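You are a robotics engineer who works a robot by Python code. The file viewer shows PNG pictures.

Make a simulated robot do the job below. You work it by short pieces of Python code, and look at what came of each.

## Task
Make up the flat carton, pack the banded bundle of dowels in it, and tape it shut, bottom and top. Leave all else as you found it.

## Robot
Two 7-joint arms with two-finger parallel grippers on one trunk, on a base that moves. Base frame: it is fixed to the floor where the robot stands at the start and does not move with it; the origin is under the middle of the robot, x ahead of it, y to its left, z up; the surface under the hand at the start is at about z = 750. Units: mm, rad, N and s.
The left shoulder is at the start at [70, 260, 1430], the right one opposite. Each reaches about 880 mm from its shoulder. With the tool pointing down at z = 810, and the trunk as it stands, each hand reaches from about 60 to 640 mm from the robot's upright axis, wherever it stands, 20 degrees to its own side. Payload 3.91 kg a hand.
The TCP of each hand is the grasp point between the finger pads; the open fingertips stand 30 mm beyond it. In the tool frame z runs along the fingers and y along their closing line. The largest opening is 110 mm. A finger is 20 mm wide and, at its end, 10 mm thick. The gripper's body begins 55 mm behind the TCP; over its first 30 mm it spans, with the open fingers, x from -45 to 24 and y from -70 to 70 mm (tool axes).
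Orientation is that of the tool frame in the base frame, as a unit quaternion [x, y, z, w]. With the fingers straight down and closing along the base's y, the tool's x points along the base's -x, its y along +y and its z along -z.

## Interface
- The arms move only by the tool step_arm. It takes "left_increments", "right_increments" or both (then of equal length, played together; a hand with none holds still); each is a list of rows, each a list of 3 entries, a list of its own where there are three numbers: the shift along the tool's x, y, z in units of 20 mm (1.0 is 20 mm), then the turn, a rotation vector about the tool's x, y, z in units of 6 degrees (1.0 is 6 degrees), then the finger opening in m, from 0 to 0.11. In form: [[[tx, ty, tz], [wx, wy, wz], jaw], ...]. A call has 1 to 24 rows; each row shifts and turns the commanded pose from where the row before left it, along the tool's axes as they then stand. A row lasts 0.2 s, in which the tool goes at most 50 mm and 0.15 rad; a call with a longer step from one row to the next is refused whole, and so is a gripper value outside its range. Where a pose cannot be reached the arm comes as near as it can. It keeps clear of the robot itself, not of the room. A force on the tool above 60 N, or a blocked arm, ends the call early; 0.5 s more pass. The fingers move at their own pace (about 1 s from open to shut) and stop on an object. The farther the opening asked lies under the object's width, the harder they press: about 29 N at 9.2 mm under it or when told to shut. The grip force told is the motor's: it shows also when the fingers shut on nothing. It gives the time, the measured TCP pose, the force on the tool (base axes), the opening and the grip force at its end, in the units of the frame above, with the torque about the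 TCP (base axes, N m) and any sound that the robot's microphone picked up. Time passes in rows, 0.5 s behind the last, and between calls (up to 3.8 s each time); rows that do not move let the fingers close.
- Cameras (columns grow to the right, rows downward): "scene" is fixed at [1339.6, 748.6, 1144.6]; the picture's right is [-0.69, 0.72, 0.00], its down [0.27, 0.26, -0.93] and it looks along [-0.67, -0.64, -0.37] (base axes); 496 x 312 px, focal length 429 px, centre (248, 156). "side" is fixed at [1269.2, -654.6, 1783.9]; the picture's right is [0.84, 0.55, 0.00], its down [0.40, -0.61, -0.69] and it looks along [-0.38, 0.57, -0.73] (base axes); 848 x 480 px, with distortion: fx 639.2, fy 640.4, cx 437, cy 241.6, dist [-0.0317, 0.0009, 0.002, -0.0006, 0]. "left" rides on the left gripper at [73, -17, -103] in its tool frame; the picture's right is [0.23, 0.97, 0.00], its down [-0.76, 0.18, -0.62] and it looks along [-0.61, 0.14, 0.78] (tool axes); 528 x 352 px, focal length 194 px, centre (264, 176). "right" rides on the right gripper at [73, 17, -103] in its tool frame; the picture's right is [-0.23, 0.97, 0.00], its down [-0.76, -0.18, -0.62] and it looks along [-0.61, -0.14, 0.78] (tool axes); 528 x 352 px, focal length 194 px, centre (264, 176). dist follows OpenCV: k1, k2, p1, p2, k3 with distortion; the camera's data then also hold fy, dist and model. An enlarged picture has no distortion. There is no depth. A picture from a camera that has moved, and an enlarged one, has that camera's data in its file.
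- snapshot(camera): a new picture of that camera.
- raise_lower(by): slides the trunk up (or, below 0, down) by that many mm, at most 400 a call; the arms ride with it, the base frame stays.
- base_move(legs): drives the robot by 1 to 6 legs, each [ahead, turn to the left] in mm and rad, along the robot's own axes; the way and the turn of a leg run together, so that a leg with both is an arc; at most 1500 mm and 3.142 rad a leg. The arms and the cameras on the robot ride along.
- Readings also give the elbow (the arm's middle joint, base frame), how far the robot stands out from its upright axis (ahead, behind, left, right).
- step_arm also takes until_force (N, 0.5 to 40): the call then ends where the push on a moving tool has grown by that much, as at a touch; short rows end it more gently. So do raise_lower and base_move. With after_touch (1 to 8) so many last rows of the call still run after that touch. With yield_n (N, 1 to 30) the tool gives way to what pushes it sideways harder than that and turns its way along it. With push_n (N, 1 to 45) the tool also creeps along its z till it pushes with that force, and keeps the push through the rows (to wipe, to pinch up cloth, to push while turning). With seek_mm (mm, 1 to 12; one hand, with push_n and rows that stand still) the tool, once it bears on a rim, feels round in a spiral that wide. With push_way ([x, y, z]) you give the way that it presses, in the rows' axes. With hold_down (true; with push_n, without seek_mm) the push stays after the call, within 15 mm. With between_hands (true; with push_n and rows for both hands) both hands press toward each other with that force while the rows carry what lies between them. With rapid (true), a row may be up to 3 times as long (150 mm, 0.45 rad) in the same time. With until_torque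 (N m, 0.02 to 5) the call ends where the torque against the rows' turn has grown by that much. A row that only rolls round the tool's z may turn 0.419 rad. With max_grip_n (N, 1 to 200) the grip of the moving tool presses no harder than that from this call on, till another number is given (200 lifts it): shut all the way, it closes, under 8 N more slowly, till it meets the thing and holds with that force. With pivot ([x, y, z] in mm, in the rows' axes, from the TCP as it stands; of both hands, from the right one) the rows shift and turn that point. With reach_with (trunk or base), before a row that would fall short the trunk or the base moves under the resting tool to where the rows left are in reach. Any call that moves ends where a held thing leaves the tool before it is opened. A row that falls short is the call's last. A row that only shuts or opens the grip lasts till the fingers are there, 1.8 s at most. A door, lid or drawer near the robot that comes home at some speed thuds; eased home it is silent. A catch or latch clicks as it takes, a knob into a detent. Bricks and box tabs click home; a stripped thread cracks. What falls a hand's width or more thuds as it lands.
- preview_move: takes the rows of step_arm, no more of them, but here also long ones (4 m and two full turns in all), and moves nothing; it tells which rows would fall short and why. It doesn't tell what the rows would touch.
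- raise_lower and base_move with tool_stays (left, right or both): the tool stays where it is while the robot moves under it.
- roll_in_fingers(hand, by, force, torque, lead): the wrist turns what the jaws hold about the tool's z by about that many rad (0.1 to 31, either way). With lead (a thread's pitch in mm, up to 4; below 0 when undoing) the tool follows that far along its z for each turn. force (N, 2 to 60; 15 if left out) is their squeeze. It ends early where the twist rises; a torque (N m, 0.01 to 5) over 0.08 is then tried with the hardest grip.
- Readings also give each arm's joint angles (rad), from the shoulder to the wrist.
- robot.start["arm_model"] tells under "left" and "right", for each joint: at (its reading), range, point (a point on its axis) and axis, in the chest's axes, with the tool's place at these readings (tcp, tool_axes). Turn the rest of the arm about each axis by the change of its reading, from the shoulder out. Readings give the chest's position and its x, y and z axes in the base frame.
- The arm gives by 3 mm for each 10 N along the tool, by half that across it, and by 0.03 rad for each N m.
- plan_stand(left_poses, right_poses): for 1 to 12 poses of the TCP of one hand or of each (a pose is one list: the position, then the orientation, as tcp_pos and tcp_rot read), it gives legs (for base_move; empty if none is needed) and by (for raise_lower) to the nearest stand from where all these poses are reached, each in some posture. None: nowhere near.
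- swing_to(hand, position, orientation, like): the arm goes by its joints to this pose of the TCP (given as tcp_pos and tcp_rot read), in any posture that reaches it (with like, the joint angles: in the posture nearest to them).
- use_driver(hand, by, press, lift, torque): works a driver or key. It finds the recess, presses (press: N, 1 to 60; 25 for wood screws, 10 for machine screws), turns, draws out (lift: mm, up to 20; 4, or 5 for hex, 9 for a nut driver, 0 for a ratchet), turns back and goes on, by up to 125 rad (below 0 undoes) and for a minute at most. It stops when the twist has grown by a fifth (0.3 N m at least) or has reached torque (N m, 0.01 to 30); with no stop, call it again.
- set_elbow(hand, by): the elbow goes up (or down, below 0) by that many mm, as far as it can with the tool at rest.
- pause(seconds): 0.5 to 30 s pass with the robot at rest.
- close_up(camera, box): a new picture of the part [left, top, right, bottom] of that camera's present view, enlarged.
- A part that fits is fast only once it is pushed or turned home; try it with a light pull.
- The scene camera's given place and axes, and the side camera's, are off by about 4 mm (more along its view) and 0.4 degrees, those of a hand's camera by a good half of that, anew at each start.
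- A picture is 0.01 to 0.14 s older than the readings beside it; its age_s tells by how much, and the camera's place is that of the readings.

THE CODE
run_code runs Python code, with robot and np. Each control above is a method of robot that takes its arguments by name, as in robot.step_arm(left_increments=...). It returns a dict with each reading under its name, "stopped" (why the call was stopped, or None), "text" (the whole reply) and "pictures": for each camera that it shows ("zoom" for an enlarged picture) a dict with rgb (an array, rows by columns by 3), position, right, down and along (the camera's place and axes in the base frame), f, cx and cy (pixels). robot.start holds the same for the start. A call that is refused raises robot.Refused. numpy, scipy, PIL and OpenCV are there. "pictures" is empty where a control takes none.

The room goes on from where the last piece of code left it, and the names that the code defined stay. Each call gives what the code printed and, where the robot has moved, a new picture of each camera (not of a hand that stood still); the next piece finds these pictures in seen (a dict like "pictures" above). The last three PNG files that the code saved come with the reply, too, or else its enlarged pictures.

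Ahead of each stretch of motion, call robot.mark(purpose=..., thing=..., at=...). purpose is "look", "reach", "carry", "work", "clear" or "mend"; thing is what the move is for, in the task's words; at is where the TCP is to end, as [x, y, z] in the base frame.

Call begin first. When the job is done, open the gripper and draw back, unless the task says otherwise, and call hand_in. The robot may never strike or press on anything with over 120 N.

Request:
begin()

```text
The code runs in /workdir/runs/start0.
time: 0.0
left_tcp_pos: [499.7, 388.2, 893.8]
left_tcp_rot: [0.001, 1.0, 0.0, 0.0]
left_force: [-0.2, -0.2, -0.5]
left_wrist_torque: [-0.01, 0.0, 0.02]
left_finger_gap: 109.8
left_finger_force: 0.1
left_joint angles: [0.278, 0.08, 0.284, 1.407, -0.016, -1.695, -0.279]
left_elbow: [200.9, 297.6, 1076.9]
right_tcp_pos: [525.4, -44.7, 968.6]
right_tcp_rot: [0.0, 1.0, 0.001, 0.0]
right_force: [0.0, -0.8, 0.3]
right_wrist_torque: [0.01, -0.04, -0.03]
right_finger_gap: 110.0
right_finger_force: 0.1
right_joint angles: [0.464, -0.157, -0.576, 1.349, 0.478, -1.85, 0.122]
right_elbow: [259.4, -182.6, 1110.2]
trunk travel left (down, up): [-940.0, 0.0]
robot x, y, heading: [4.8, 1.4, -0.002]
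stands out: [571.0, 284.0, 459.0, 325.0]
chest position: [-0.6, 1.2, 1429.5]
chest axes: [[1.0, 0.0, -0.0002], [0.0, 1.0, -0.0001], [0.0002, 0.0001, 1.0]]
at 0 s; pictures: scene, right, left, side
```

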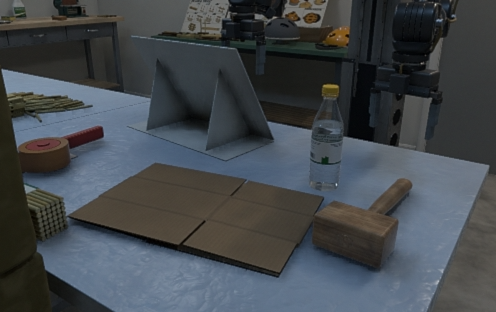

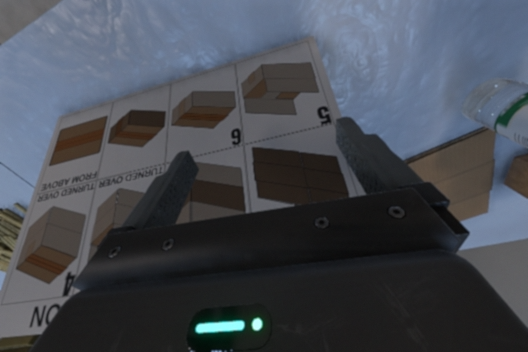

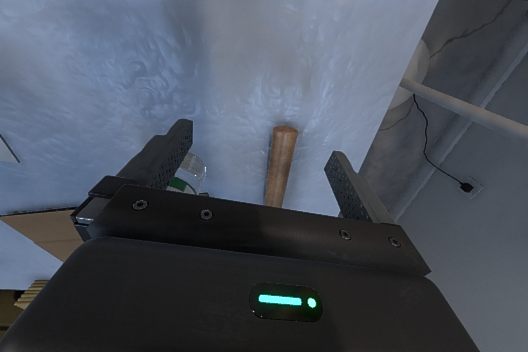

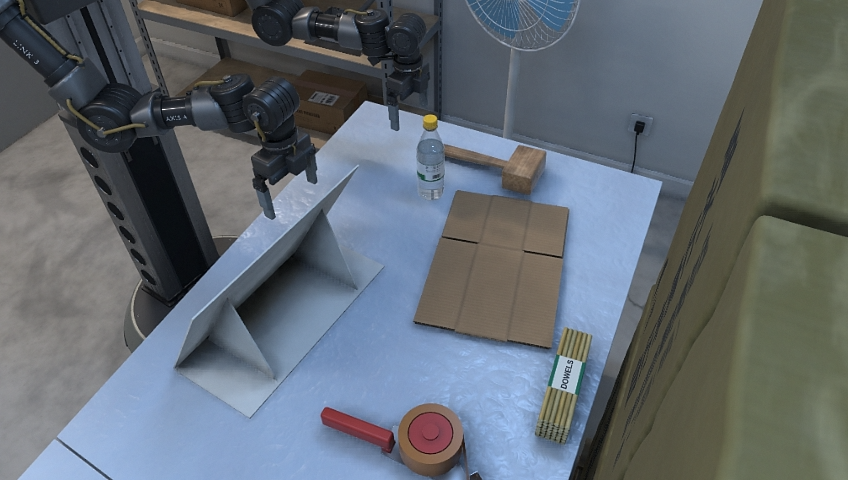

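```python
print(robot.start['text'])
print(robot.start.keys())
import json
print(robot.start['arm_model'])
for k,v in robot.start['pictures'].items():
    print(k,{a:b for a,b in v.items() if a!='rgb'})
r=robot.close_up(camera='right',box=[0,20,360,260])
r=robot.close_up(camera='side',box=[380,150,640,380])
r=robot.close_up(camera='side',box=[300,330,600,480])
```

```text
time: 0.0
left_tcp_pos: [499.7, 388.2, 893.8]
left_tcp_rot: [0.001, 1.0, 0.0, 0.0]
left_force: [-0.2, -0.2, -0.5]
left_wrist_torque: [-0.01, 0.0, 0.02]
left_finger_gap: 109.8
left_finger_force: 0.1
left_joint angles: [0.278, 0.08, 0.284, 1.407, -0.016, -1.695, -0.279]
left_elbow: [200.9, 297.6, 1076.9]
right_tcp_pos: [525.4, -44.7, 968.6]
right_tcp_rot: [0.0, 1.0, 0.001, 0.0]
right_force: [0.0, -0.8, 0.3]
right_wrist_torque: [0.01, -0.04, -0.03]
right_finger_gap: 110.0
right_finger_force: 0.1
right_joint angles: [0.464, -0.157, -0.576, 1.349, 0.478, -1.85, 0.122]
right_elbow: [259.4, -182.6, 1110.2]
trunk travel left (down, up): [-940.0, 0.0]
robot x, y, heading: [4.8, 1.4, -0.002]
stands out: [571.0, 284.0, 459.0, 325.0]
chest position: [-0.6, 1.2, 1429.5]
chest axes: [[1.0, 0.0, -0.0002], [0.0, 1.0, -0.0001], [0.0002, 0.0001, 1.0]]
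dict_keys(['stopped', 'text', 'time', 'left_tcp_pos', 'left_tcp_rot', 'left_force', 'left_wrist_torque', 'left_finger_gap', 'left_finger_force', 'left_joint angles', 'left_elbow', 'right_tcp_pos', 'right_tcp_rot', 'right_force', 'right_wrist_torque', 'right_finger_gap', 'right_finger_force', 'right_joint angles', 'right_elbow', 'trunk travel left (down, up)', 'robot x, y, heading', 'stands out', 'chest position', 'chest axes', 'pictures', 'arm_model'])
{'left': {'at': [0.27681, 0.08081, 0.28397, 1.40726, -0.01588, -1.69524, -0.27908], 'range': [[-1.15192, 2.96706], [-0.40143, 2.56563], [-2.56563, 2.56563], [0.03491, 2.51327], [-1.46608, 1.46608], [-2.00713, 2.00713], [-3.00197, 3.00197]], 'point': [[69.8, 187.6, 0.1], [69.8, 260.0, 0.1], [100.7, 269.2, -108.7], [201.3, 299.2, -353.9], [425.3, 367.3, -355.8], [499.3, 388.5, -346.1], [499.3, 388.5, -401.1]], 'axis': [[0.0, -1.0, -0.0001], [0.9619, 0.0, 0.2734], [-0.2725, -0.0809, 0.9588], [0.2908, -0.9568, 0.0019], [-0.1196, -0.0343, 0.9922], [0.2756, -0.9613, -0.0001], [-0.0002, -0.0001, 1.0]], 'slides': [False, False, False, False, False, False, False], 'tcp': [499.3, 388.5, -536.1], 'tool_axes': [[-1.0, -0.0001, -0.0002], [-0.0001, 1.0, 0.0001], [0.0002, 0.0001, -1.0]]}, 'right': {'at': [0.46356, -0.15656, -0.57648, 1.34896, 0.47735, -1.8504, 0.12165], 'range': [[-1.15192, 2.96706], [-0.40143, 2.56563], [-2.56563, 2.56563], [0.03491, 2.51327], [-1.46608, 1.46608], [-2.00713, 2.00713], [-3.00197, 3.00197]], 'point': [[69.8, -188.0, 0.1], [69.8, -260.3, 0.1], [119.9, -242.6, -100.2], [259.1, -184.6, -320.2], [451.3, -53.7, -293.0], [525.2, -44.7, -271.6], [525.3, -44.7, -326.6]], 'axis': [[0.0, -1.0, -0.0001], [-0.8944, 0.0001, -0.4473], [0.4419, 0.156, -0.8834], [0.546, -0.8281, 0.1269], [0.2745, 0.0337, -0.961], [0.1213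, -0.9926, -0.0002], [0.0006, 0.0003, -1.0]], 'slides': [False, False, False, False, False, False, False], 'tcp': [525.3, -44.6, -461.6], 'tool_axes': [[-1.0, 0.0, -0.0006], [0.0, 1.0, 0.0003], [0.0006, 0.0003, -1.0]]}}
scene {'position': array([1339.6,  748.6, 1144.6]), 'right': array([-0.6902,  0.7236,  0.    ]), 'down': array([ 0.2695,  0.2571, -0.928 ]), 'along': array([-0.6715, -0.6406, -0.3725]), 'f': 428.6, 'cx': 248.0, 'cy': 156.0, 'age_s': 0.042}
right {'position': array([ 452. ,  -27.2, 1070.3]), 'right': array([0.2263, 0.974 , 0.0012]), 'down': array([ 0.7613, -0.1776,  0.6236]), 'along': array([ 0.6076, -0.1402, -0.7817]), 'f': 193.9, 'cx': 264.0, 'cy': 176.0, 'age_s': 0.025}
left {'position': array([427.2, 371.8, 995.9]), 'right': array([-0.2273,  0.9738, -0.0017]), 'down': array([0.7615, 0.179 , 0.623 ]), 'along': array([ 0.607 ,  0.1403, -0.7822]), 'f': 193.9, 'cx': 264.0, 'cy': 176.0, 'age_s': 0.025}
side {'position': array([1269.2, -654.6, 1783.9]), 'right': array([0.8368, 0.5475, 0.    ]), 'down': array([ 0.3984, -0.609 , -0.6859]), 'along': array([-0.3755,  0.574 , -0.7277]), 'f': 639.2, 'cx': 437.0, 'cy': 241.6, 'fy': 640.4, 'dist': array([-0.0317,  0.0009,  0.002 , -0.0006,  0.    ]), 'model': 'radial', 'age_s': 0.036}
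at 0 s; pictures: 002_zoom.png, 003_zoom.png, 004_zoom.png
```

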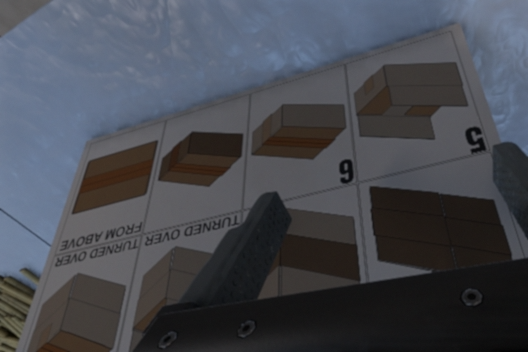

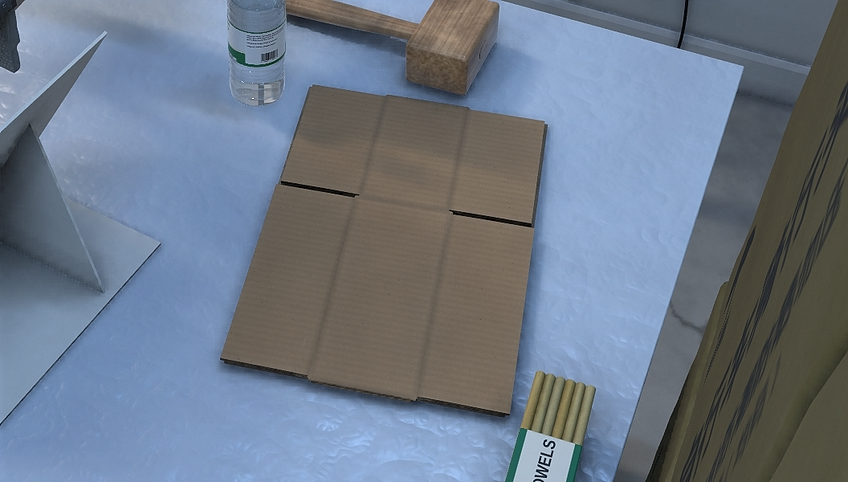

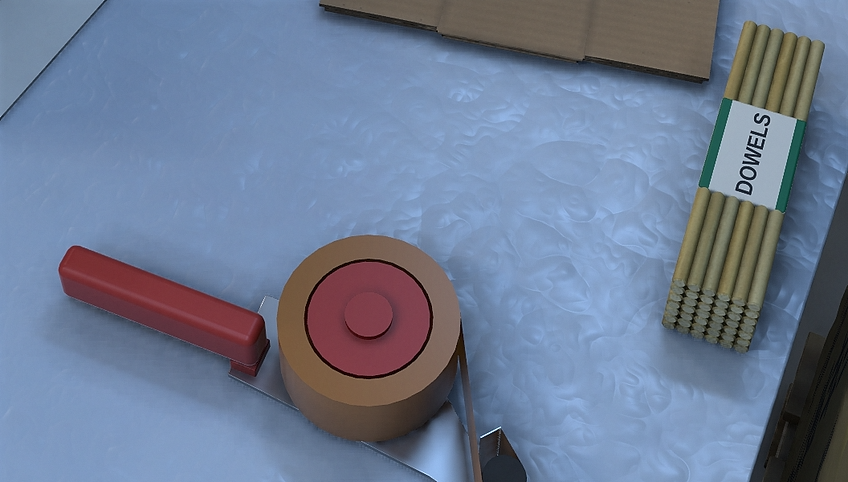

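```python
from PIL import Image
import cv2
def cu(cam,box,name=None,rot=0,gain=1.0,scale=1):
    r=robot.close_up(camera=cam,box=box)
    p=r['pictures']['zoom']
    if name:
        im=np.clip(p['rgb'].astype(float)*gain,0,255).astype(np.uint8)
        if rot: im=np.rot90(im,rot)
        im=Image.fromarray(im)
        if scale!=1: im=im.resize((int(im.width*scale),int(im.height*scale)),Image.BICUBIC)
        im.save(name)
    return p
p=cu('right',[0,150,240,352],'a.png',2,1.8,2)
p=cu('right',[30,20,350,233],'b.png',2,1.8,2)
p=cu('scene',[0,110,120,190],'c.png',0,1.8,2)
```

```text
at 0 s; pictures: a.png, b.png, c.png
```

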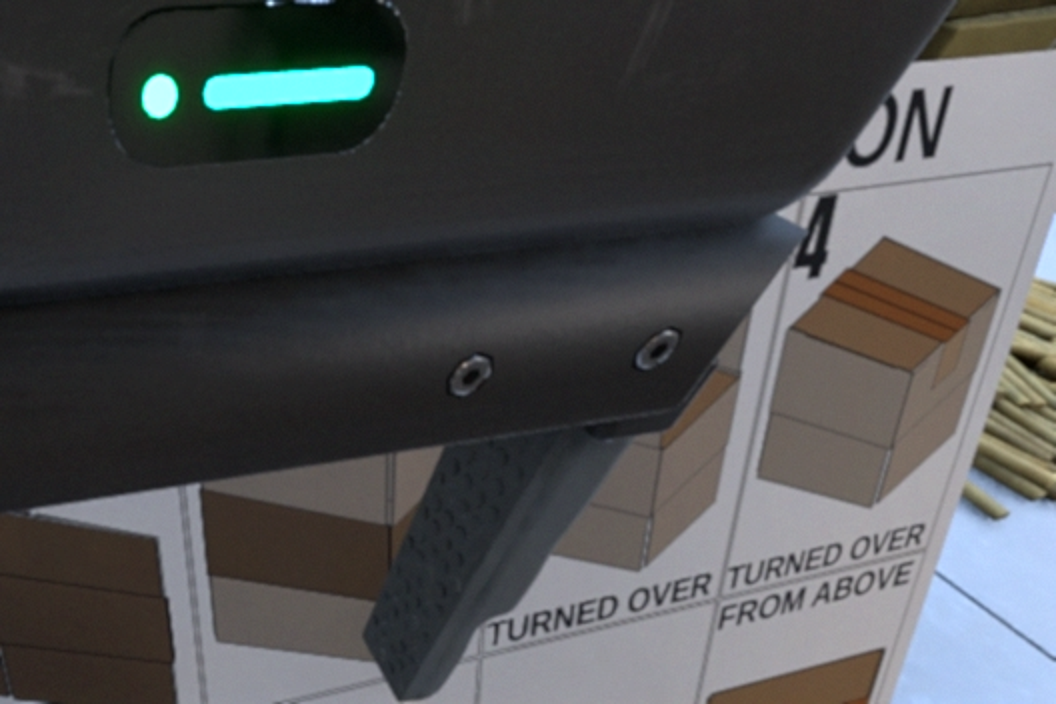

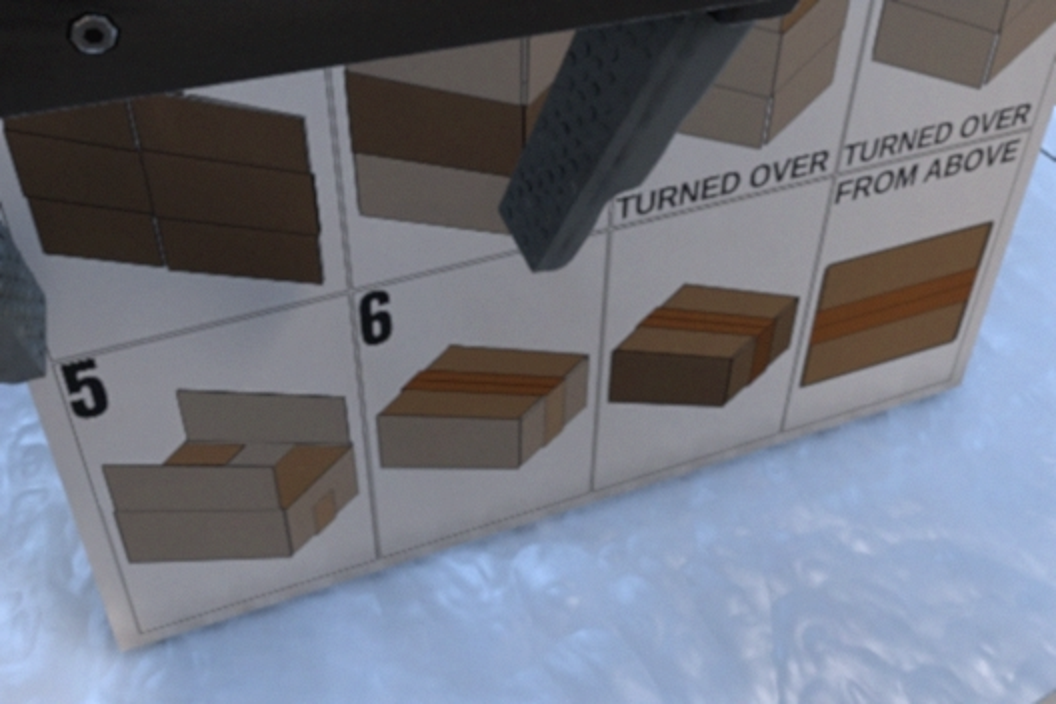

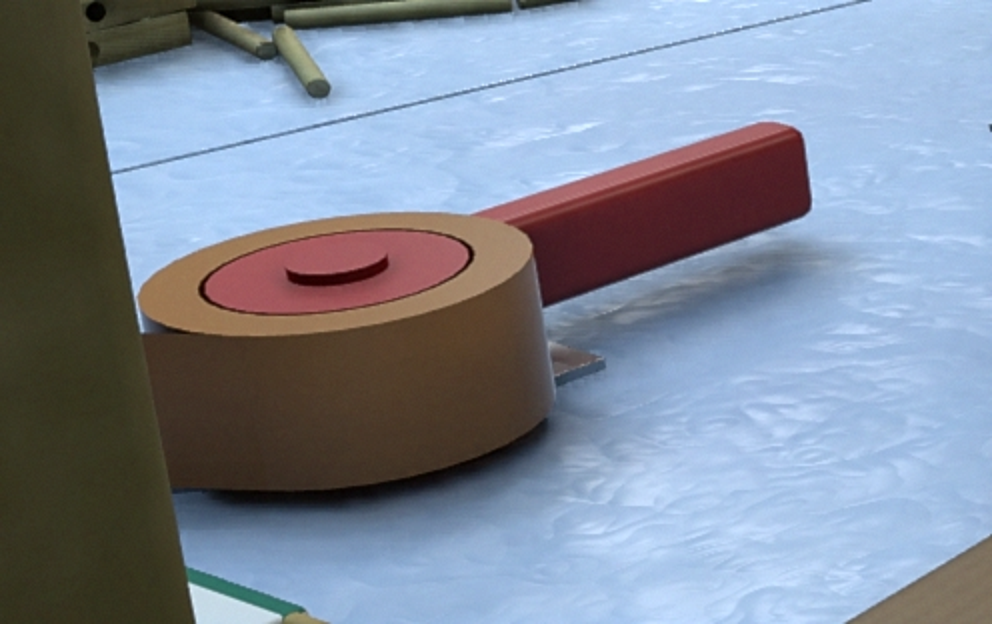

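```python
from scipy.spatial.transform import Rotation as R, Slerp
np.set_printoptions(precision=1,suppress=True,linewidth=150)
def ray(p,u,v):
    if 'dist' in p and p['dist'] is not None and np.any(p['dist']):
        K=np.array([[p['f'],0,p['cx']],[0,p.get('fy',p['f']),p['cy']],[0,0,1]])
        x,y=cv2.undistortPoints(np.array([[[u,v]]],float),K,np.array(p['dist']))[0,0]
    else:
        x=(u-p['cx'])/p['f']; y=(v-p['cy'])/p.get('fy',p['f'])
    d=np.array(p['along'])+x*np.array(p['right'])+y*np.array(p['down'])
    return np.array(p['position'],float),d/np.linalg.norm(d)
def onz(p,u,v,z):
    o,d=ray(p,u,v); return o+d*(z-o[2])/d[2]
def onplane(p,u,v,p0,n):
    o,d=ray(p,u,v); n=np.array(n,float); return o+d*np.dot(np.array(p0)-o,n)/np.dot(d,n)
def proj(p,X):
    X=np.array(X,float)-np.array(p['position'])
    z=X@np.array(p['along']); x=X@np.array(p['right'])/z; y=X@np.array(p['down'])/z
    if 'dist' in p and p['dist'] is not None and np.any(p['dist']):
        k1,k2,p1,p2,k3=p['dist']; r2=x*x+y*y; k=1+k1*r2+k2*r2*r2+k3*r2**3
        x,y=x*k+2*p1*x*y+p2*(r2+2*x*x), y*k+p1*(r2+2*y*y)+2*p2*x*y
    return np.stack([p['cx']+p['f']*x,p['cy']+p.get('fy',p['f'])*y],-1)
def tri(*obs):
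    A=np.zeros((3,3));b=np.zeros(3);rs=[]
    for p,u,v in obs:
        o,d=ray(p,u,v); M=np.eye(3)-np.outer(d,d); A+=M;b+=M@o; rs.append((o,M))
    X=np.linalg.solve(A,b)
    return X,[round(float(np.linalg.norm(M@(X-o))),1) for o,M in rs]
S0=robot.start['pictures']
pa=cu('side',[380,170,680,360],'a.png',0,1.3,1)
pb=cu('scene',[50,130,340,300],'b.png',0,1.8,2)
pc=cu('scene',[160,215,310,295],'c.png',0,1.8,2)
for p in (pa,pb,pc): print({a:b for a,b in p.items() if a!='rgb'},p['rgb'].shape)
```

```text
{'position': array([1269.2, -654.6, 1783.9]), 'right': array([0.8, 0.5, 0. ]), 'down': array([ 0.4, -0.6, -0.7]), 'along': array([-0.4,  0.6, -0.7]), 'f': 1615.0, 'cx': 187.1, 'cy': 182.1, 'age_s': 0.036} (482, 848, 3)
{'position': array([1339.6,  748.6, 1144.6]), 'right': array([-0.7,  0.7,  0. ]), 'down': array([ 0.3,  0.3, -0.9]), 'along': array([-0.7, -0.6, -0.4]), 'f': 733.1, 'cx': 338.6, 'cy': 55.1, 'age_s': 0.042} (312, 496, 3)
{'position': array([1339.6,  748.6, 1144.6]), 'right': array([-0.7,  0.7,  0. ]), 'down': array([ 0.3,  0.3, -0.9]), 'along': array([-0.7, -0.6, -0.4]), 'f': 1417.3, 'cx': 291.0, 'cy': -171.4, 'age_s': 0.042} (312, 496, 3)
at 0 s; pictures: a.png, b.png, c.png
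```

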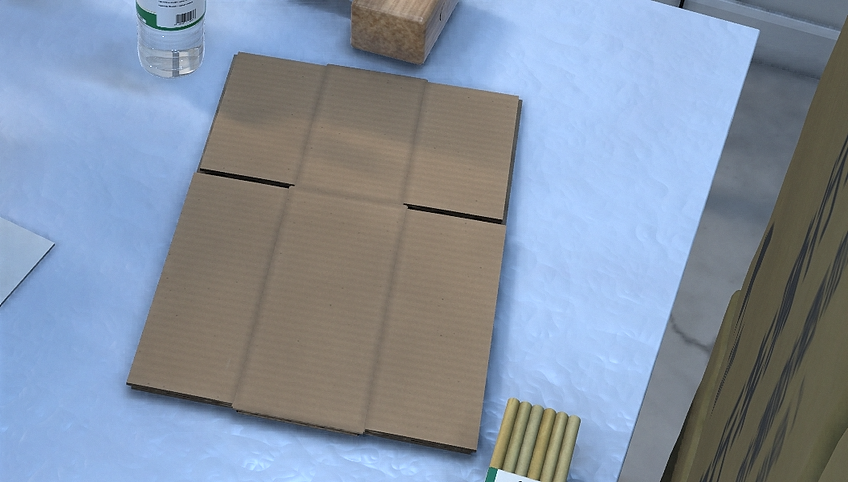

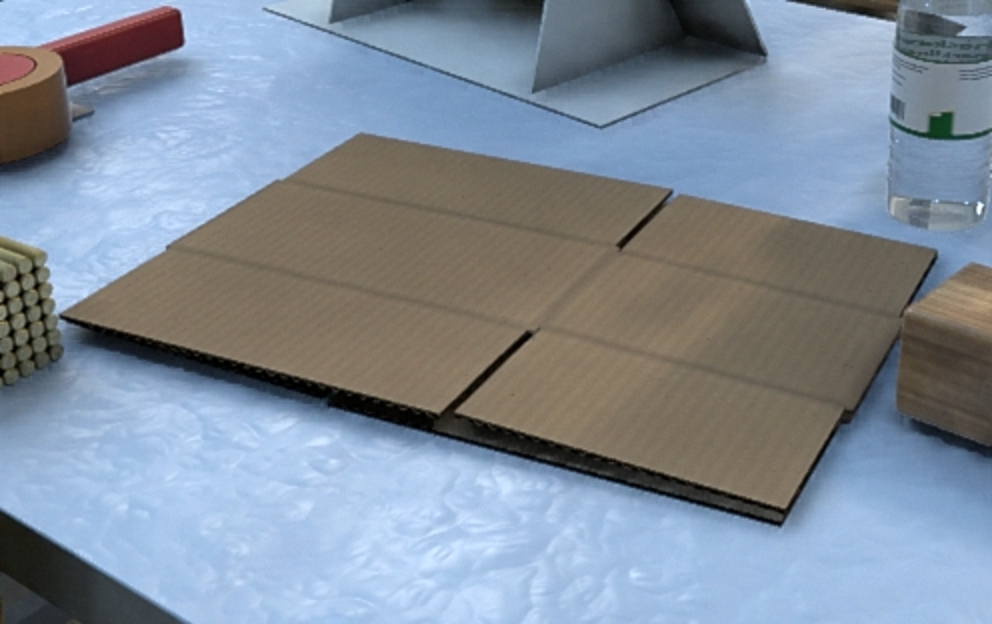

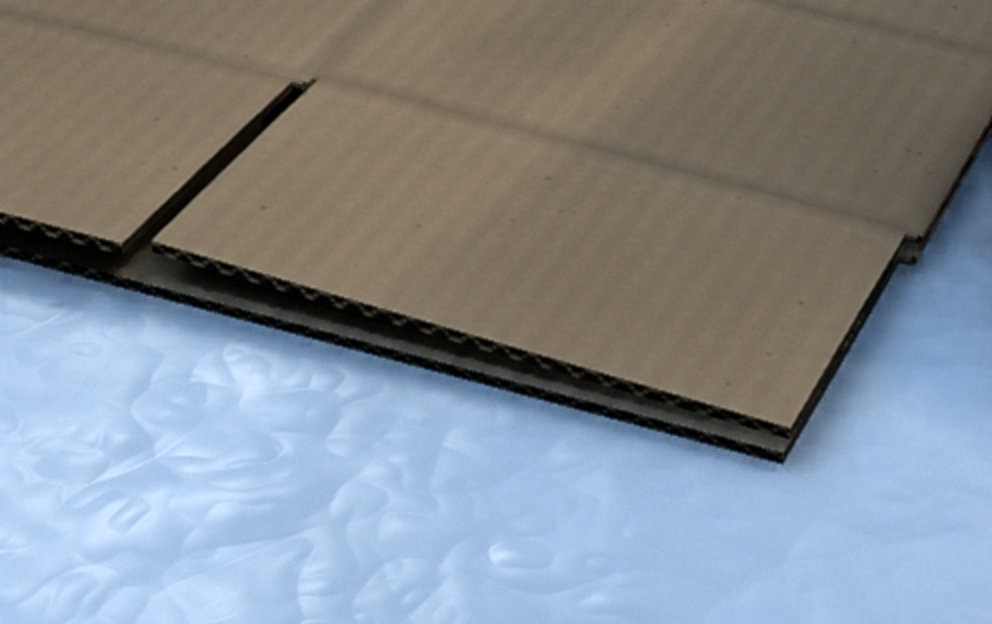

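```python
np.set_printoptions(precision=3,suppress=True,linewidth=150)
pts={'near-right':((127,383),(361,133)),'near-left':((238,53),(936,249)),'far-left':((519,96),(786,508)),'far-right':((476,448),(61,316)),
'near slot R':((196,173),(672,189)),'near slot L':((200,168),(681,196)),'far slot R':((505,225),(439,414)),'far slot L':((503,219),(456,411)),
'slot root far':((406,205),(535,329)),'slot root near':((292,186),(620,248)),
'wall nearR':((233,408),(277,181)),'wall farR':((364,432),(167,246)),'wall farL':((427,80),(853,409))}
P={}
for k,(a,b) in pts.items():
    X,e=tri((pa,*a),(pb,b[0]/2,b[1]/2)); P[k]=X; print(k,X.round(1),e)
print('board base corner',tri((pa,54,243),(pb,601/2,126/2)))
sd=S0['side'];sc=S0['scene']
for n,uv in dict(tableNL=(366,101),tableFL=(662,181),tableF=(570,479),tableN=(57,438),tableN2=(20,479),bottle=(430,192),boardFR=(250,417),boardFL=(384,266),boardNR=(175,368),mallet=(503,188),mallet2=(531,195),mallet_end=(445,156)).items():
    print(n,onz(sd,*uv,750).round(0))
print('table NL',tri((sd,366,101),(sc,489,166)))
print('bottle cap',tri((sd,430,118),(sc,330,86)))
print('board top L',tri((sd,359,165),(sc,237,49)))
print('board top R',tri((sd,193,319),(sc,131,36)))
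```

```text
near-right [817.3 -49.8 754.9] [0.1, 0.1]
near-left [682.7 329.9 749.7] [0.9, 0.9]
far-left [931.5 422.2 750.2] [1.6, 1.6]
far-right [1073.3   44.9  755.2] [0.2, 0.2]
near slot R [738.7 170.2 756.1] [0.7, 0.7]
near slot L [738.1 178.1 754.2] [0.1, 0.1]
far slot R [993.  263.1 755.6] [0.2, 0.2]
far slot L [987.9 268.3 756.4] [1.1, 1.1]
slot root far [911.2 237.4 755.9] [0.6, 0.6]
slot root near [816.9 203.5 755.5] [0.9, 0.9]
wall nearR [899.4 -24.1 754.1] [0.3, 0.3]
wall farR [994.9  11.3 755.4] [0.2, 0.2]
wall farL [849.7 396.  749.2] [1.6, 1.6]
board base corner (array([677.669,  42.528, 744.971]), [0.5, 0.5])
tableNL [272. 506. 750.]
tableFL [1086.  635.  750.]
tableF [1214. -169.  750.]
tableN [ 438. -593.  750.]
tableN2 [ 450. -673.  750.]
bottle [632. 288. 750.]
boardFR [ 692. -377.  750.]
boardFL [680.  39. 750.]
boardNR [ 501. -382.  750.]
mallet [772. 397. 750.]
mallet2 [840. 412. 750.]
mallet_end [589. 422. 750.]
table NL (array([262.998, 515.716, 741.481]), [0.3, 0.3])
bottle cap (array([630.733, 293.888, 960.349]), [0.6, 0.6])
board top L (array([ 636.829,   43.481, 1007.236]), [0.1, 0.1])
board top R (array([ 648.436, -376.345, 1005.871]), [0.9, 0.9])
at 0 s; pictures: none, as the robot has not moved
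```

```python
p1=cu('side',[0,0,424,380],'a.png',0,1.6,1.5)
p2=cu('scene',[200,0,496,186],'b.png',0,2.2,2)
p3=cu('side',[370,400,510,480],'c.png',0,1.6,1)
```

```text
at 0 s; pictures: a.png, b.png, c.png
```

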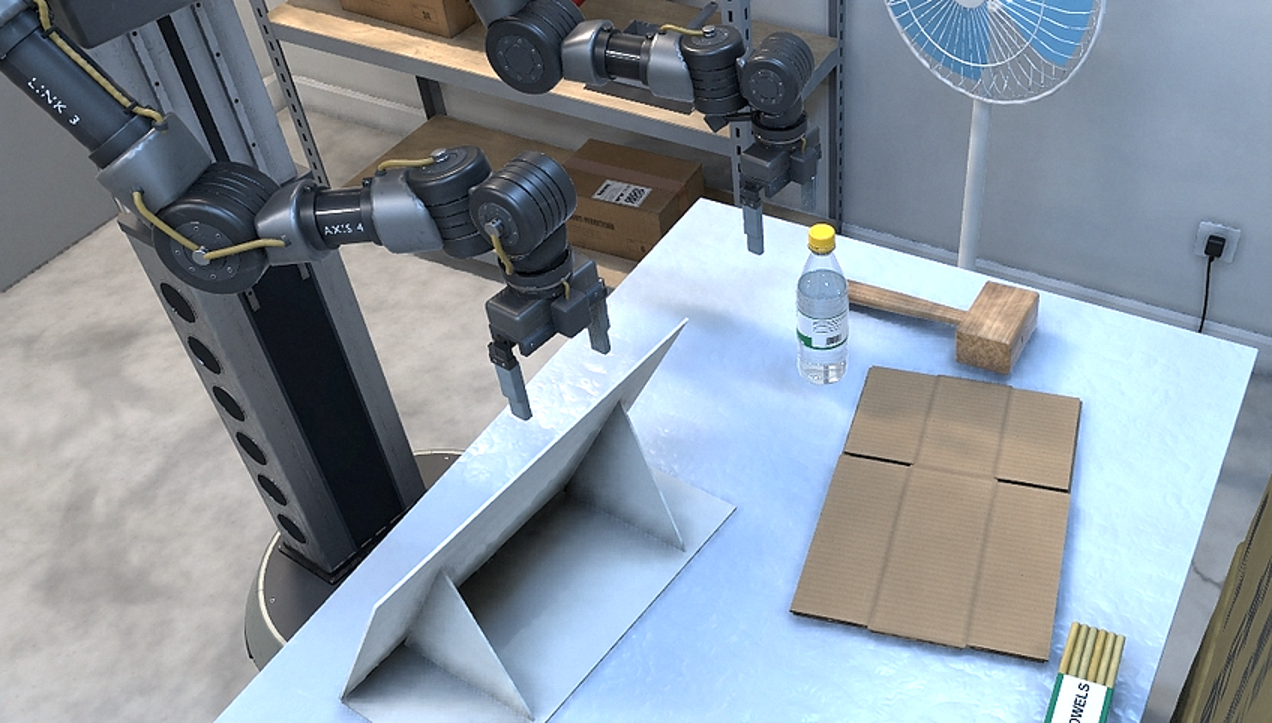

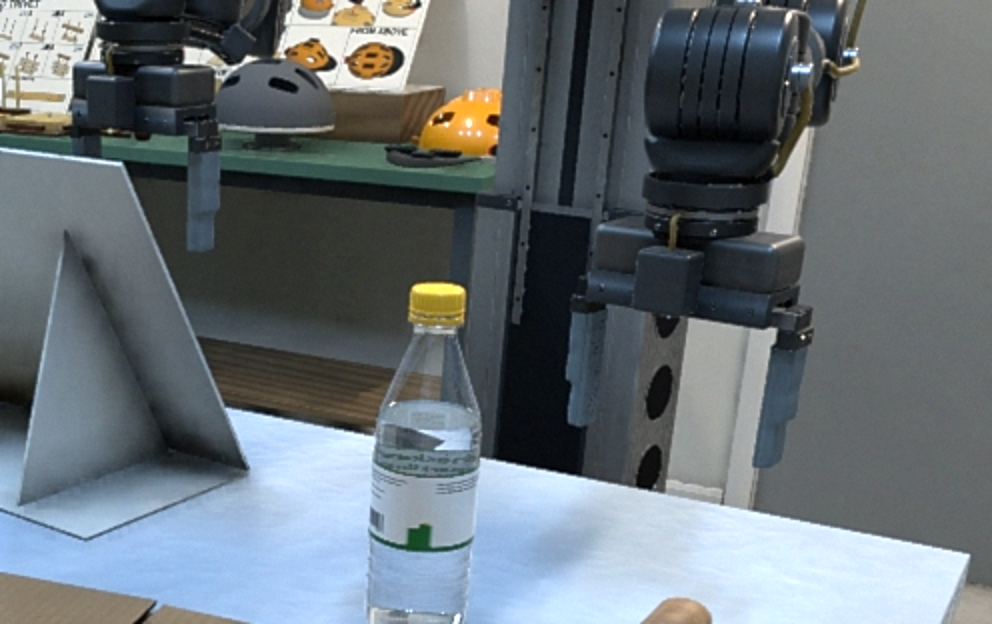

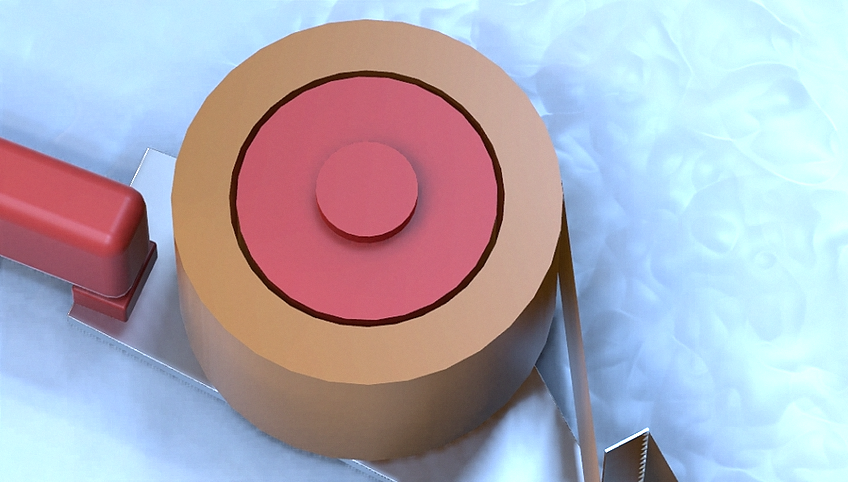

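```python
# column front corners (black panel top right in scene / side)
print('col top of black panel R',tri((p1,243/1.5,270/1.5),(p2,530/2,210/2)))
for z in (250,300,350): print(z,onz(p1,335/1.5,580/1.5,z).round(0),onz(p1,420/1.5,500/1.5,z).round(0),onz(p1,280/1.5,545/1.5,z).round(0))
pg=cu('side',[300,330,600,480]); ps=cu('scene',[0,110,120,190])
print('hub',tri((pg,368,313),(ps,337/2,258/2)))
print('handle end top',tri((pg,68,257),(ps,783/2,124/2)))
print('plate corner',tri((pg,266,296),(ps,605/2,360/2)))
pd=cu('scene',[10,175,110,250],'a.png',0,1.8,2)
pe=cu('side',[490,315,650,455],'b.png',0,1.3,1)
pf=cu('left',[340,0,528,200],'c.png',0,1.8,1.5)
```

```text
col top of black panel R (array([-32.336, -37.858, 866.804]), [22.7, 22.7])
250 [ -53. -105.  250.] [-66.  92. 250.] [-186. -105.  250.]
300 [ -10. -123.  300.] [-23.  67. 300.] [-139. -123.  300.]
350 [  33. -141.  350.] [ 21.  43. 350.] [ -91. -141.  350.]
hub (array([ 988.93 , -245.043,  800.511]), [1.0, 1.0])
handle end top (array([ 811.465, -308.963,  786.907]), [0.8, 0.8])
plate corner (array([ 913.051, -247.183,  744.86 ]), [0.7, 0.7])
at 0 s; pictures: a.png, b.png, c.png
```

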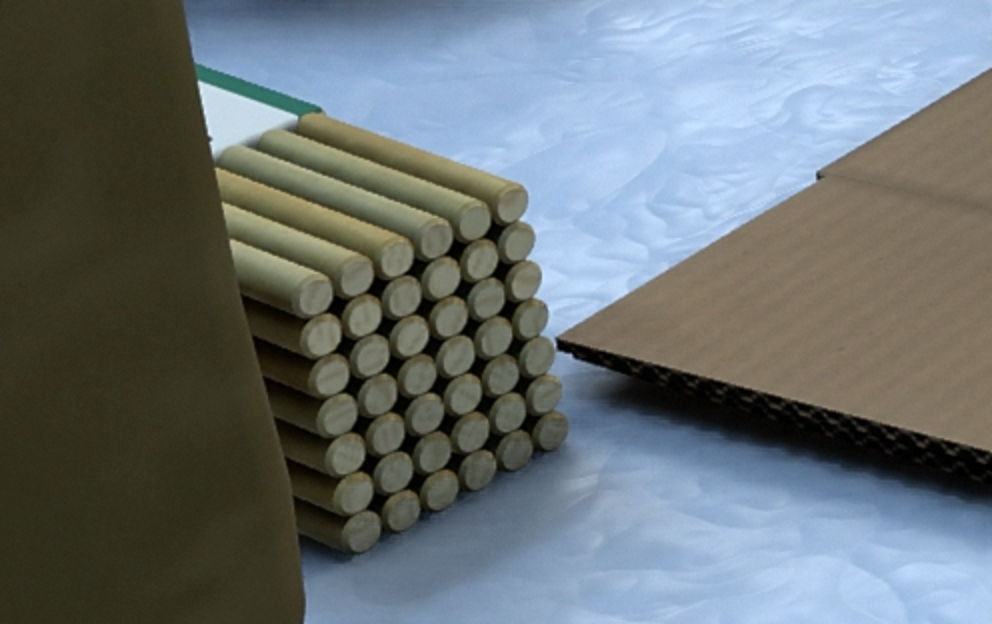

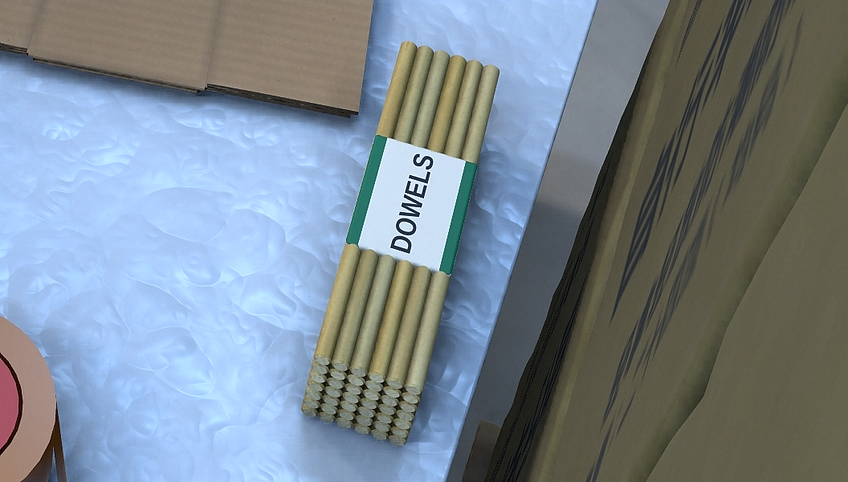

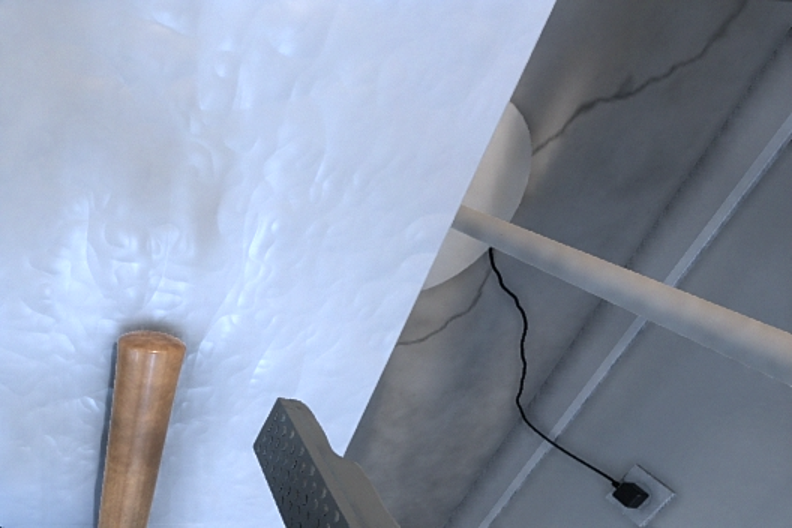

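```python
print('dowel top near-left',tri((pe,408,43),(pd,512/2,190/2)),'far-left',tri((pe,492,67),(pd,314/2,281/2)))
for uv in [(402,42),(500,67),(313,357),(421,385)]: print(onz(pe,*uv,812).round(1))
print(onz(pe,303,412,745),onz(pe,405,445,745))
# fan pole
lf=S0['left']
o1,d1=ray(sd,512,90); o2,d2=ray(lf,470,108)
t=np.linalg.solve(np.array([d1[:2],-d2[:2]]).T,(o2-o1)[:2]); fan=o1+d1*t[0]; print('fan pole',fan)
print('fan cage',onplane(sd,520,50,fan,[0,1,0]),onplane(sd,467,0,fan,[0,1,0]),onplane(sd,579,0,fan,[0,1,0]))
AM=robot.start['arm_model']
def fk(side,q):
    m=AM[side]; T=np.eye(4); Ts=[]
    for i in range(7):
        ax=np.array(m['axis'][i]); ax/=np.linalg.norm(ax); p=np.array(m['point'][i])
        a=q[i]-m['at'][i]; K=np.array([[0,-ax[2],ax[1]],[ax[2],0,-ax[0]],[-ax[1],ax[0],0]])
        Rm=np.eye(3)+np.sin(a)*K+(1-np.cos(a))*K@K
        A=np.eye(4);A[:3,:3]=Rm;A[:3,3]=p-Rm@p
        Ts.append(((T@np.r_[p,1])[:3],T[:3,:3]@ax))
        T=T@A
    return (T@np.r_[m['tcp'],1])[:3],T[:3,:3]@np.array(m['tool_axes']).T,Ts
for s in ('left','right'):
    p,Rm,Ts=fk(s,np.zeros(7)); print(s,p,Rm)
    for a in Ts: print(a)
```

```text
dowel top near-left (array([1086.029,   65.614,  804.345]), [0.3, 0.3]) far-left (array([1130.551,   75.968,  804.604]), [0.7, 0.7])
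[1084.7   58.7  812. ]
[1135.9   72.6  812. ]
[1129.2 -134.4  812. ]
[1179.2 -119.1  812. ]
[1129.229 -128.516  745.   ] [1180.2   -116.326  745.   ]
fan pole [ 483.018 1002.257  589.312]
fan cage [ 497.19  1002.257  741.497] [ 298.006 1002.257  852.863] [ 663.064 1002.257  951.291]
left [  69.824  260.06  -877.957] [[-1. -0.  0.]
 [-0.  1.  0.]
 [-0.  0. -1.]]
(array([ 69.8, 187.6,   0.1]), array([ 0., -1., -0.]))
(array([ 69.798, 260.   ,   0.1  ]), array([1., 0., 0.]))
(array([  69.788,  260.041, -113.376]), array([-0., -0.,  1.]))
(array([ 100.766,  260.01 , -378.298]), array([ 0., -1., -0.]))
(array([  69.79 ,  260.075, -610.371]), array([1., 0., 0.]))
(array([  69.849,  260.069, -687.957]), array([ 0., -1., -0.]))
(array([  69.841,  260.069, -742.957]), array([-0., -0.,  1.]))
right [  69.961 -260.279 -877.836] [[-1. -0.  0.]
 [-0.  1.  0.]
 [-0.  0. -1.]]
(array([  69.8, -188. ,    0.1]), array([ 0., -1., -0.]))
(array([  69.803, -260.3  ,    0.099]), array([-1.,  0., -0.]))
(array([  69.767, -260.297, -113.406]), array([ 0.,  0., -1.]))
(array([ 100.892, -260.328, -378.305]), array([ 0., -1., -0.]))
(array([  69.924, -260.307, -610.375]), array([-1., -0., -0.]))
(array([  69.922, -260.329, -687.836]), array([ 0., -1., -0.]))
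(array([  70.002, -260.349, -742.836]), array([ 0.,  0., -1.]))
at 0 s; pictures: none, as the robot has not moved
```

```python
pt=cu('scene',[360,90,450,148],'a.png',0,2.4,2)
pu=cu('side',[225,160,335,225],'b.png',0,1.8,1)
pm=cu('side',[465,135,585,215],'c.png',0,1.4,1)
r=robot.preview_move(right_increments=[[[0,0,-7],[0,0,0],0.11]])
print(r['text'])
```

```text
right hand would fall short: row 1 (row 1: joint 6 at its end (1 is at the shoulder); short by 82.0 mm and 0.0 rad; another posture of the arm reaches the last pose; with reach_with the robot looks for a place from which the rows are in reach)
at 0 s; pictures: scene, side, a.png, b.png, c.png
```

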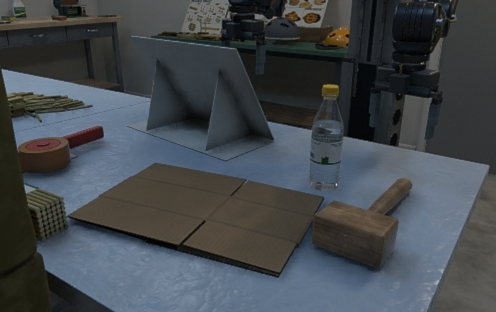

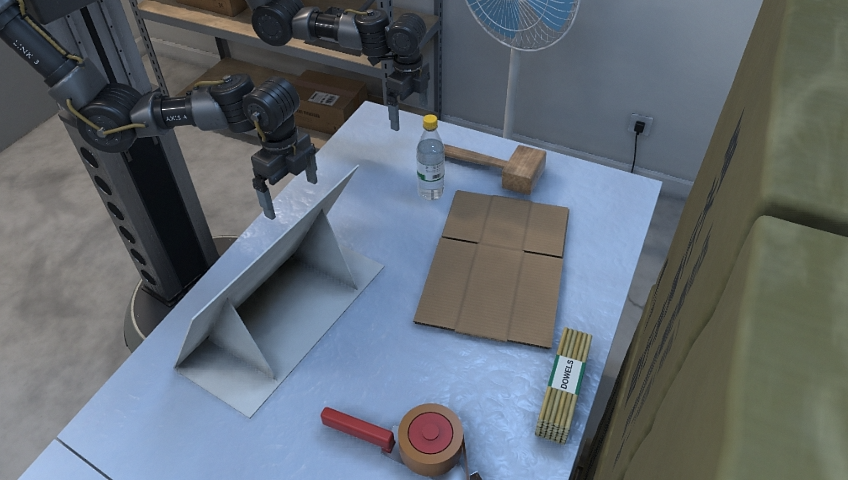

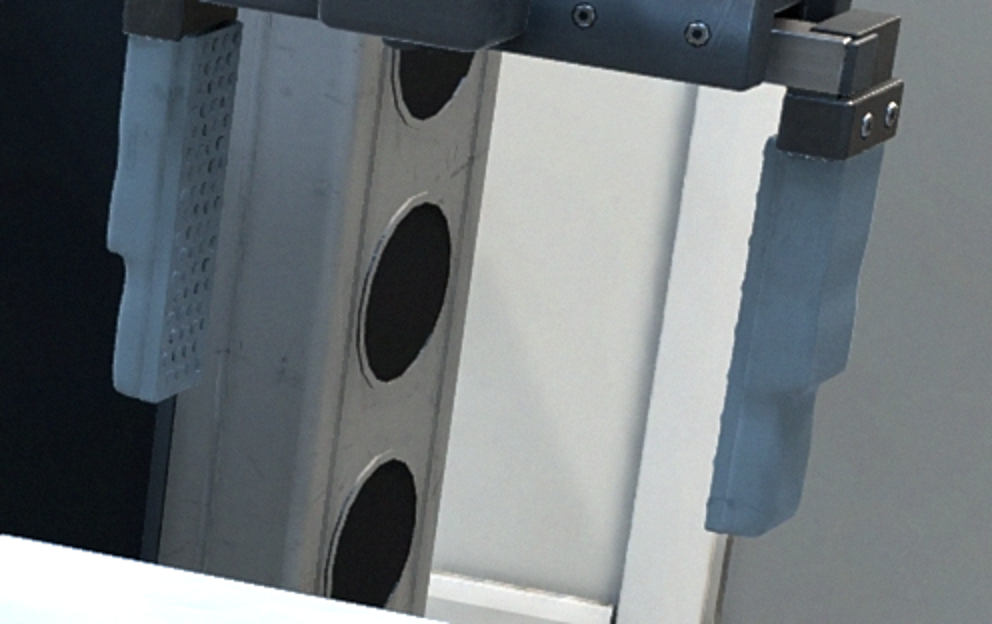

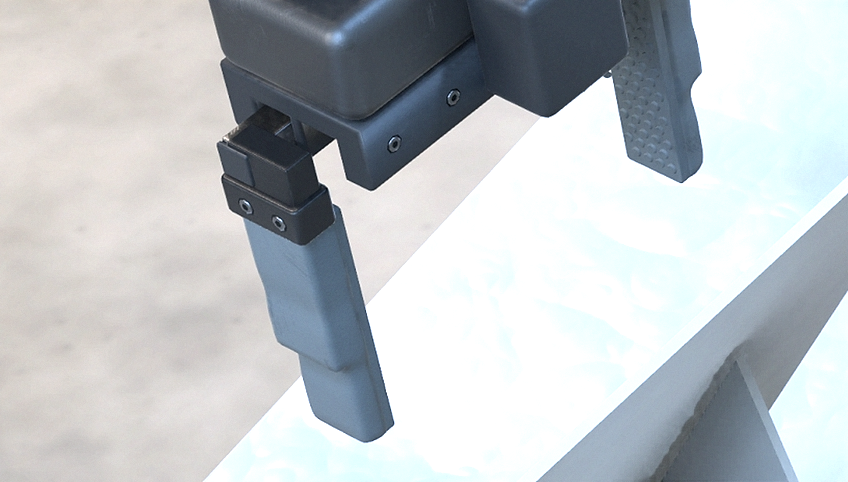

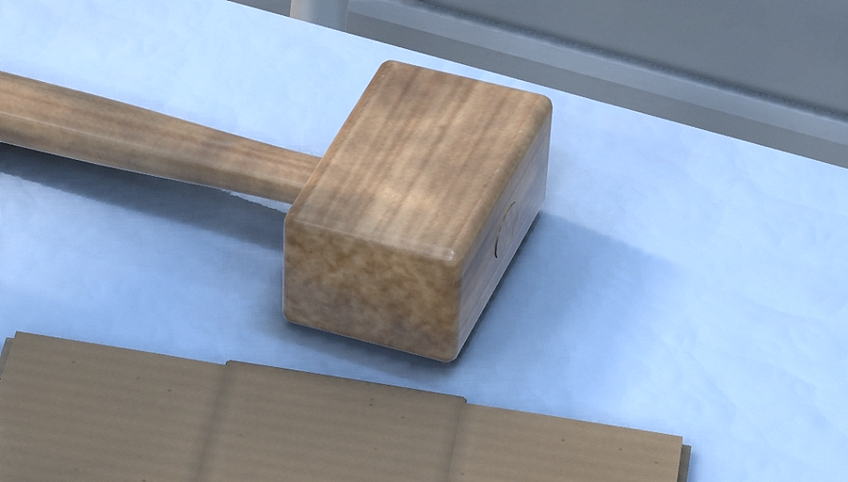

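```python
ZT=745.
ang=np.radians(20.1); V=np.array([np.cos(ang),np.sin(ang),0]); U=np.array([-np.sin(ang),np.cos(ang),0]); Z=np.array([0,0,1.])
A0=(onz(pm,229,361,751)+onz(pm,465,397,751))/2
print(A0, onz(pm,229,361,751),onz(pm,465,397,751))
for uv in [(284,321),(455,364),(545,212)]:
    X=onz(pm,*uv,ZT); print(X,(X-A0)@V,(X-A0)@U)
X=onz(pm,455,364,ZT); print(onplane(pm,458,260,X,U))
RNG={s:np.array(AM[s]['range']) for s in AM}
def Rz(a): return R.from_rotvec([0,0,a]).as_matrix()
def rot(ax,deg): 
    ax=np.array(ax,float); return R.from_rotvec(ax/np.linalg.norm(ax)*np.radians(deg)).as_matrix()
def frame(z,y=None,x=None):
    z=np.array(z,float); z/=np.linalg.norm(z)
    if y is not None:
        y=np.array(y,float); y=y-z*(y@z); y/=np.linalg.norm(y); x=np.cross(y,z)
    else:
        x=np.array(x,float); x=x-z*(x@z); x/=np.linalg.norm(x); y=np.cross(z,x)
    return np.array([x,y,z]).T
def chest(x,y,h,z=1430): return (np.array([x,y,z],float),Rz(np.radians(h)))
def fkw(s,q,ch):
    p,Rm,Ts=fk(s,q); c,C=ch
    return c+C@p,C@Rm,[(c+C@a,C@b) for a,b in Ts]
def jac(p,Ts):
    return np.array([np.r_[np.cross(ax,p-o)/300,ax] for o,ax in Ts]).T
def ik(s,pos,Rm,ch,q0,it=60,q3=None):
    q=np.array(q0,float).copy(); lo,hi=RNG[s][:,0]+.01,RNG[s][:,1]-.01
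    if q3 is not None: q[2]=q3
    for k in range(it):
        p,Rc,Ts=fkw(s,q,ch)
        e=np.r_[(pos-p)/300,R.from_matrix(Rm@Rc.T).as_rotvec()]
        if np.linalg.norm(e)<3e-4: break
        J=jac(p,Ts)
        if q3 is not None: J[:,2]=0
        for _ in range(2):
            dq=J.T@np.linalg.solve(J@J.T+1e-3*np.eye(6),e)
            b=((q<=lo)&(dq<0))|((q>=hi)&(dq>0))
            if not b.any(): break
            J[:,b]=0
        n=np.abs(dq).max()
        if n>.3: dq*=.3/n
        q=np.clip(q+dq,lo,hi)
    return q,np.linalg.norm(e)*300
def margin(s,q): return float(np.min(np.minimum(q-RNG[s][:,0],RNG[s][:,1]-q)))
# obstacle point clouds
def quad(a,b,c,d,n=30):
    t=np.linspace(0,1,n); a,b,c,d=map(lambda x:np.array(x,float),(a,b,c,d))
    return np.array([(a*(1-i)+b*i)*(1-j)+(d*(1-i)+c*i)*j for i in t for j in t])
from scipy.spatial import cKDTree
bot=[[631+r*np.cos(a),294+r*np.sin(a),z] for z,r in [(z,np.interp(z,[745,885,940,961],[31,31,15,15])) for z in np.linspace(745,961,25)] for a in np.linspace(0,6.28,16)]
OB={'board':cKDTree(np.r_[quad([637,44,1008],[648,-377,1008],[497,-380,745],[486,40,745],45),quad([617,-45,960],[617,-45,960],[680,-45,745],[500,-45,745],20),quad([624,-292,960],[624,-292,960],[688,-292,745],[500,-292,745],20)]),
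 'bottle':cKDTree(np.array(bot)),
 'mallet':cKDTree(np.r_[quad([767,402,805],[838,415,805],[825,535,805],[750,520,805],12),quad([767,402,805],[838,415,805],[838,415,745],[767,402,745],12),quad([580,410,790],[760,445,790],[760,475,790],[580,440,790],15)])}
def handpts(p,Rm,jaw=110,s='left'):
    L=[]
    for sy in (-1,1):
        for z in (25,10,-5,-20,-35,-50):
            for x in (-5,5): L.append(([x,sy*(jaw/2+(5 if z>0 else 9)),z],5.5 if z>0 else 8))
        for z in (-75,-85):
            for y in (15,42): L.append(([0,sy*y,z],25))
    L+= [([-28,0,-72],22),([0,0,-110],36),([73,-17 if s=='left' else 17,-112],25),([45,0,-115],20)]
    return [(p+Rm@np.array(a,float),r) for a,r in L]
def armpts(s,q,ch,jaw=110):
    p,Rm,Ts=fkw(s,q,ch); o=[t[0] for t in Ts]; L=[]
    e0=o[1]+(o[2]-o[1])/113.4*378
    for t in np.linspace(0.2,1,10): L.append((o[1]*(1-t)+e0*t,45))
    L.append((o[3],60))
    for t in np.linspace(0.2,1,8): L.append((o[3]*(1-t)+o[4]*t,42))
    L+=[(o[4],48),(o[5],48),(o[6],38)]
    return L+handpts(p,Rm,jaw,s)
def clear(s,q,ch,jaw=110):
    L=armpts(s,q,ch,jaw); Pp=np.array([a for a,r in L]); rr=np.array([r for a,r in L])
    d={k:round(float((t.query(Pp)[0]-rr).min())) for k,t in OB.items()}
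    d['table']=round(float((Pp[:,2]-rr-ZT).min())); return d
def sols(s,pos,Rm,ch,jaw=110,q3s=None,show=True):
    out=[]
    for q3 in (q3s if q3s is not None else np.arange(-2.4,2.41,.4)):
        best=None
        for q1,q6,q7 in ((.8,-1,0),(1.2,0,2),(1.2,0,-2),(.8,1,0)):
            q,e=ik(s,np.array(pos,float),Rm,ch,[q1,.2,q3,1,0,q6,q7],q3=q3,it=50)
            if e<1: best=q;break
        if best is not None:
            out.append(best)
            if show: print(s,best.round(2),'m%.2f'%margin(s,best),clear(s,best,ch,jaw),'elb',fkw(s,best,ch)[2][3][0].round())
    if show and not out: print(s,'none')
    return out
ch=chest(290,50,20,1380)
B0=(P['wall nearR']+P['wall farR'])/2
print('L edge'); sols('left',A0+U*14+Z*25,frame(-Z,x=U),ch,0); print(); sols('left',A0+U*14+Z*25,frame(-Z,x=-V),ch,0)
print('R edge'); sols('right',B0-U*30+Z*21,frame(-Z,x=-U),ch,60);
```

```text
[807.851 377.27  751.   ] [763.773 360.93  751.   ] [851.929 393.611 751.   ]
[767.57  399.735 745.   ] -30.10772898131502 34.93982506839265
[837.258 414.716 745.   ] 40.4845981259331 25.05877505605055
[825.361 518.393 745.   ] 64.94151163332634 126.51057682461831
[832.958 413.142 798.889]
L edge
left [ 0.79 -0.07 -0.4   0.32 -0.48 -1.04 -0.81] m0.29 {'board': 312, 'bottle': 96, 'mallet': 4, 'table': 1} elb [ 551.  382. 1136.]
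left [ 0.72 -0.22 -0.    0.42  0.38 -1.12 -1.77] m0.19 {'board': 262, 'bottle': 55, 'mallet': 4, 'table': 1} elb [ 545.  333. 1122.]

left [ 0.79 -0.07 -0.4   0.32 -0.48 -1.04  0.76] m0.29 {'board': 312, 'bottle': 67, 'mallet': 1, 'table': 1} elb [ 551.  382. 1136.]
left [ 0.72 -0.22 -0.    0.42  0.38 -1.12 -0.2 ] m0.19 {'board': 263, 'bottle': 55, 'mallet': 1, 'table': 1} elb [ 545.  333. 1122.]
R edge
right [ 1.07  0.12 -2.4   0.36 -0.67  0.5   0.7 ] m0.17 {'board': 146, 'bottle': 371, 'mallet': 417, 'table': 0} elb [ 755.  -86. 1179.]
right [ 0.82  0.19 -0.4   0.29 -0.71 -0.91 -0.82] m0.25 {'board': 99, 'bottle': 385, 'mallet': 417, 'table': 0} elb [ 740. -126. 1146.]
right [ 0.63  0.1  -0.    0.61 -0.25 -1.23 -1.39] m0.50 {'board': 28, 'bottle': 368, 'mallet': 417, 'table': 0} elb [ 691. -123. 1095.]
right [ 0.77 -0.06  0.4   0.4   0.64 -1.02 -2.4 ] m0.34 {'board': 66, 'bottle': 328, 'mallet': 417, 'table': 0} elb [ 708.  -63. 1129.]
at 0 s; pictures: none, as the robot has not moved
```

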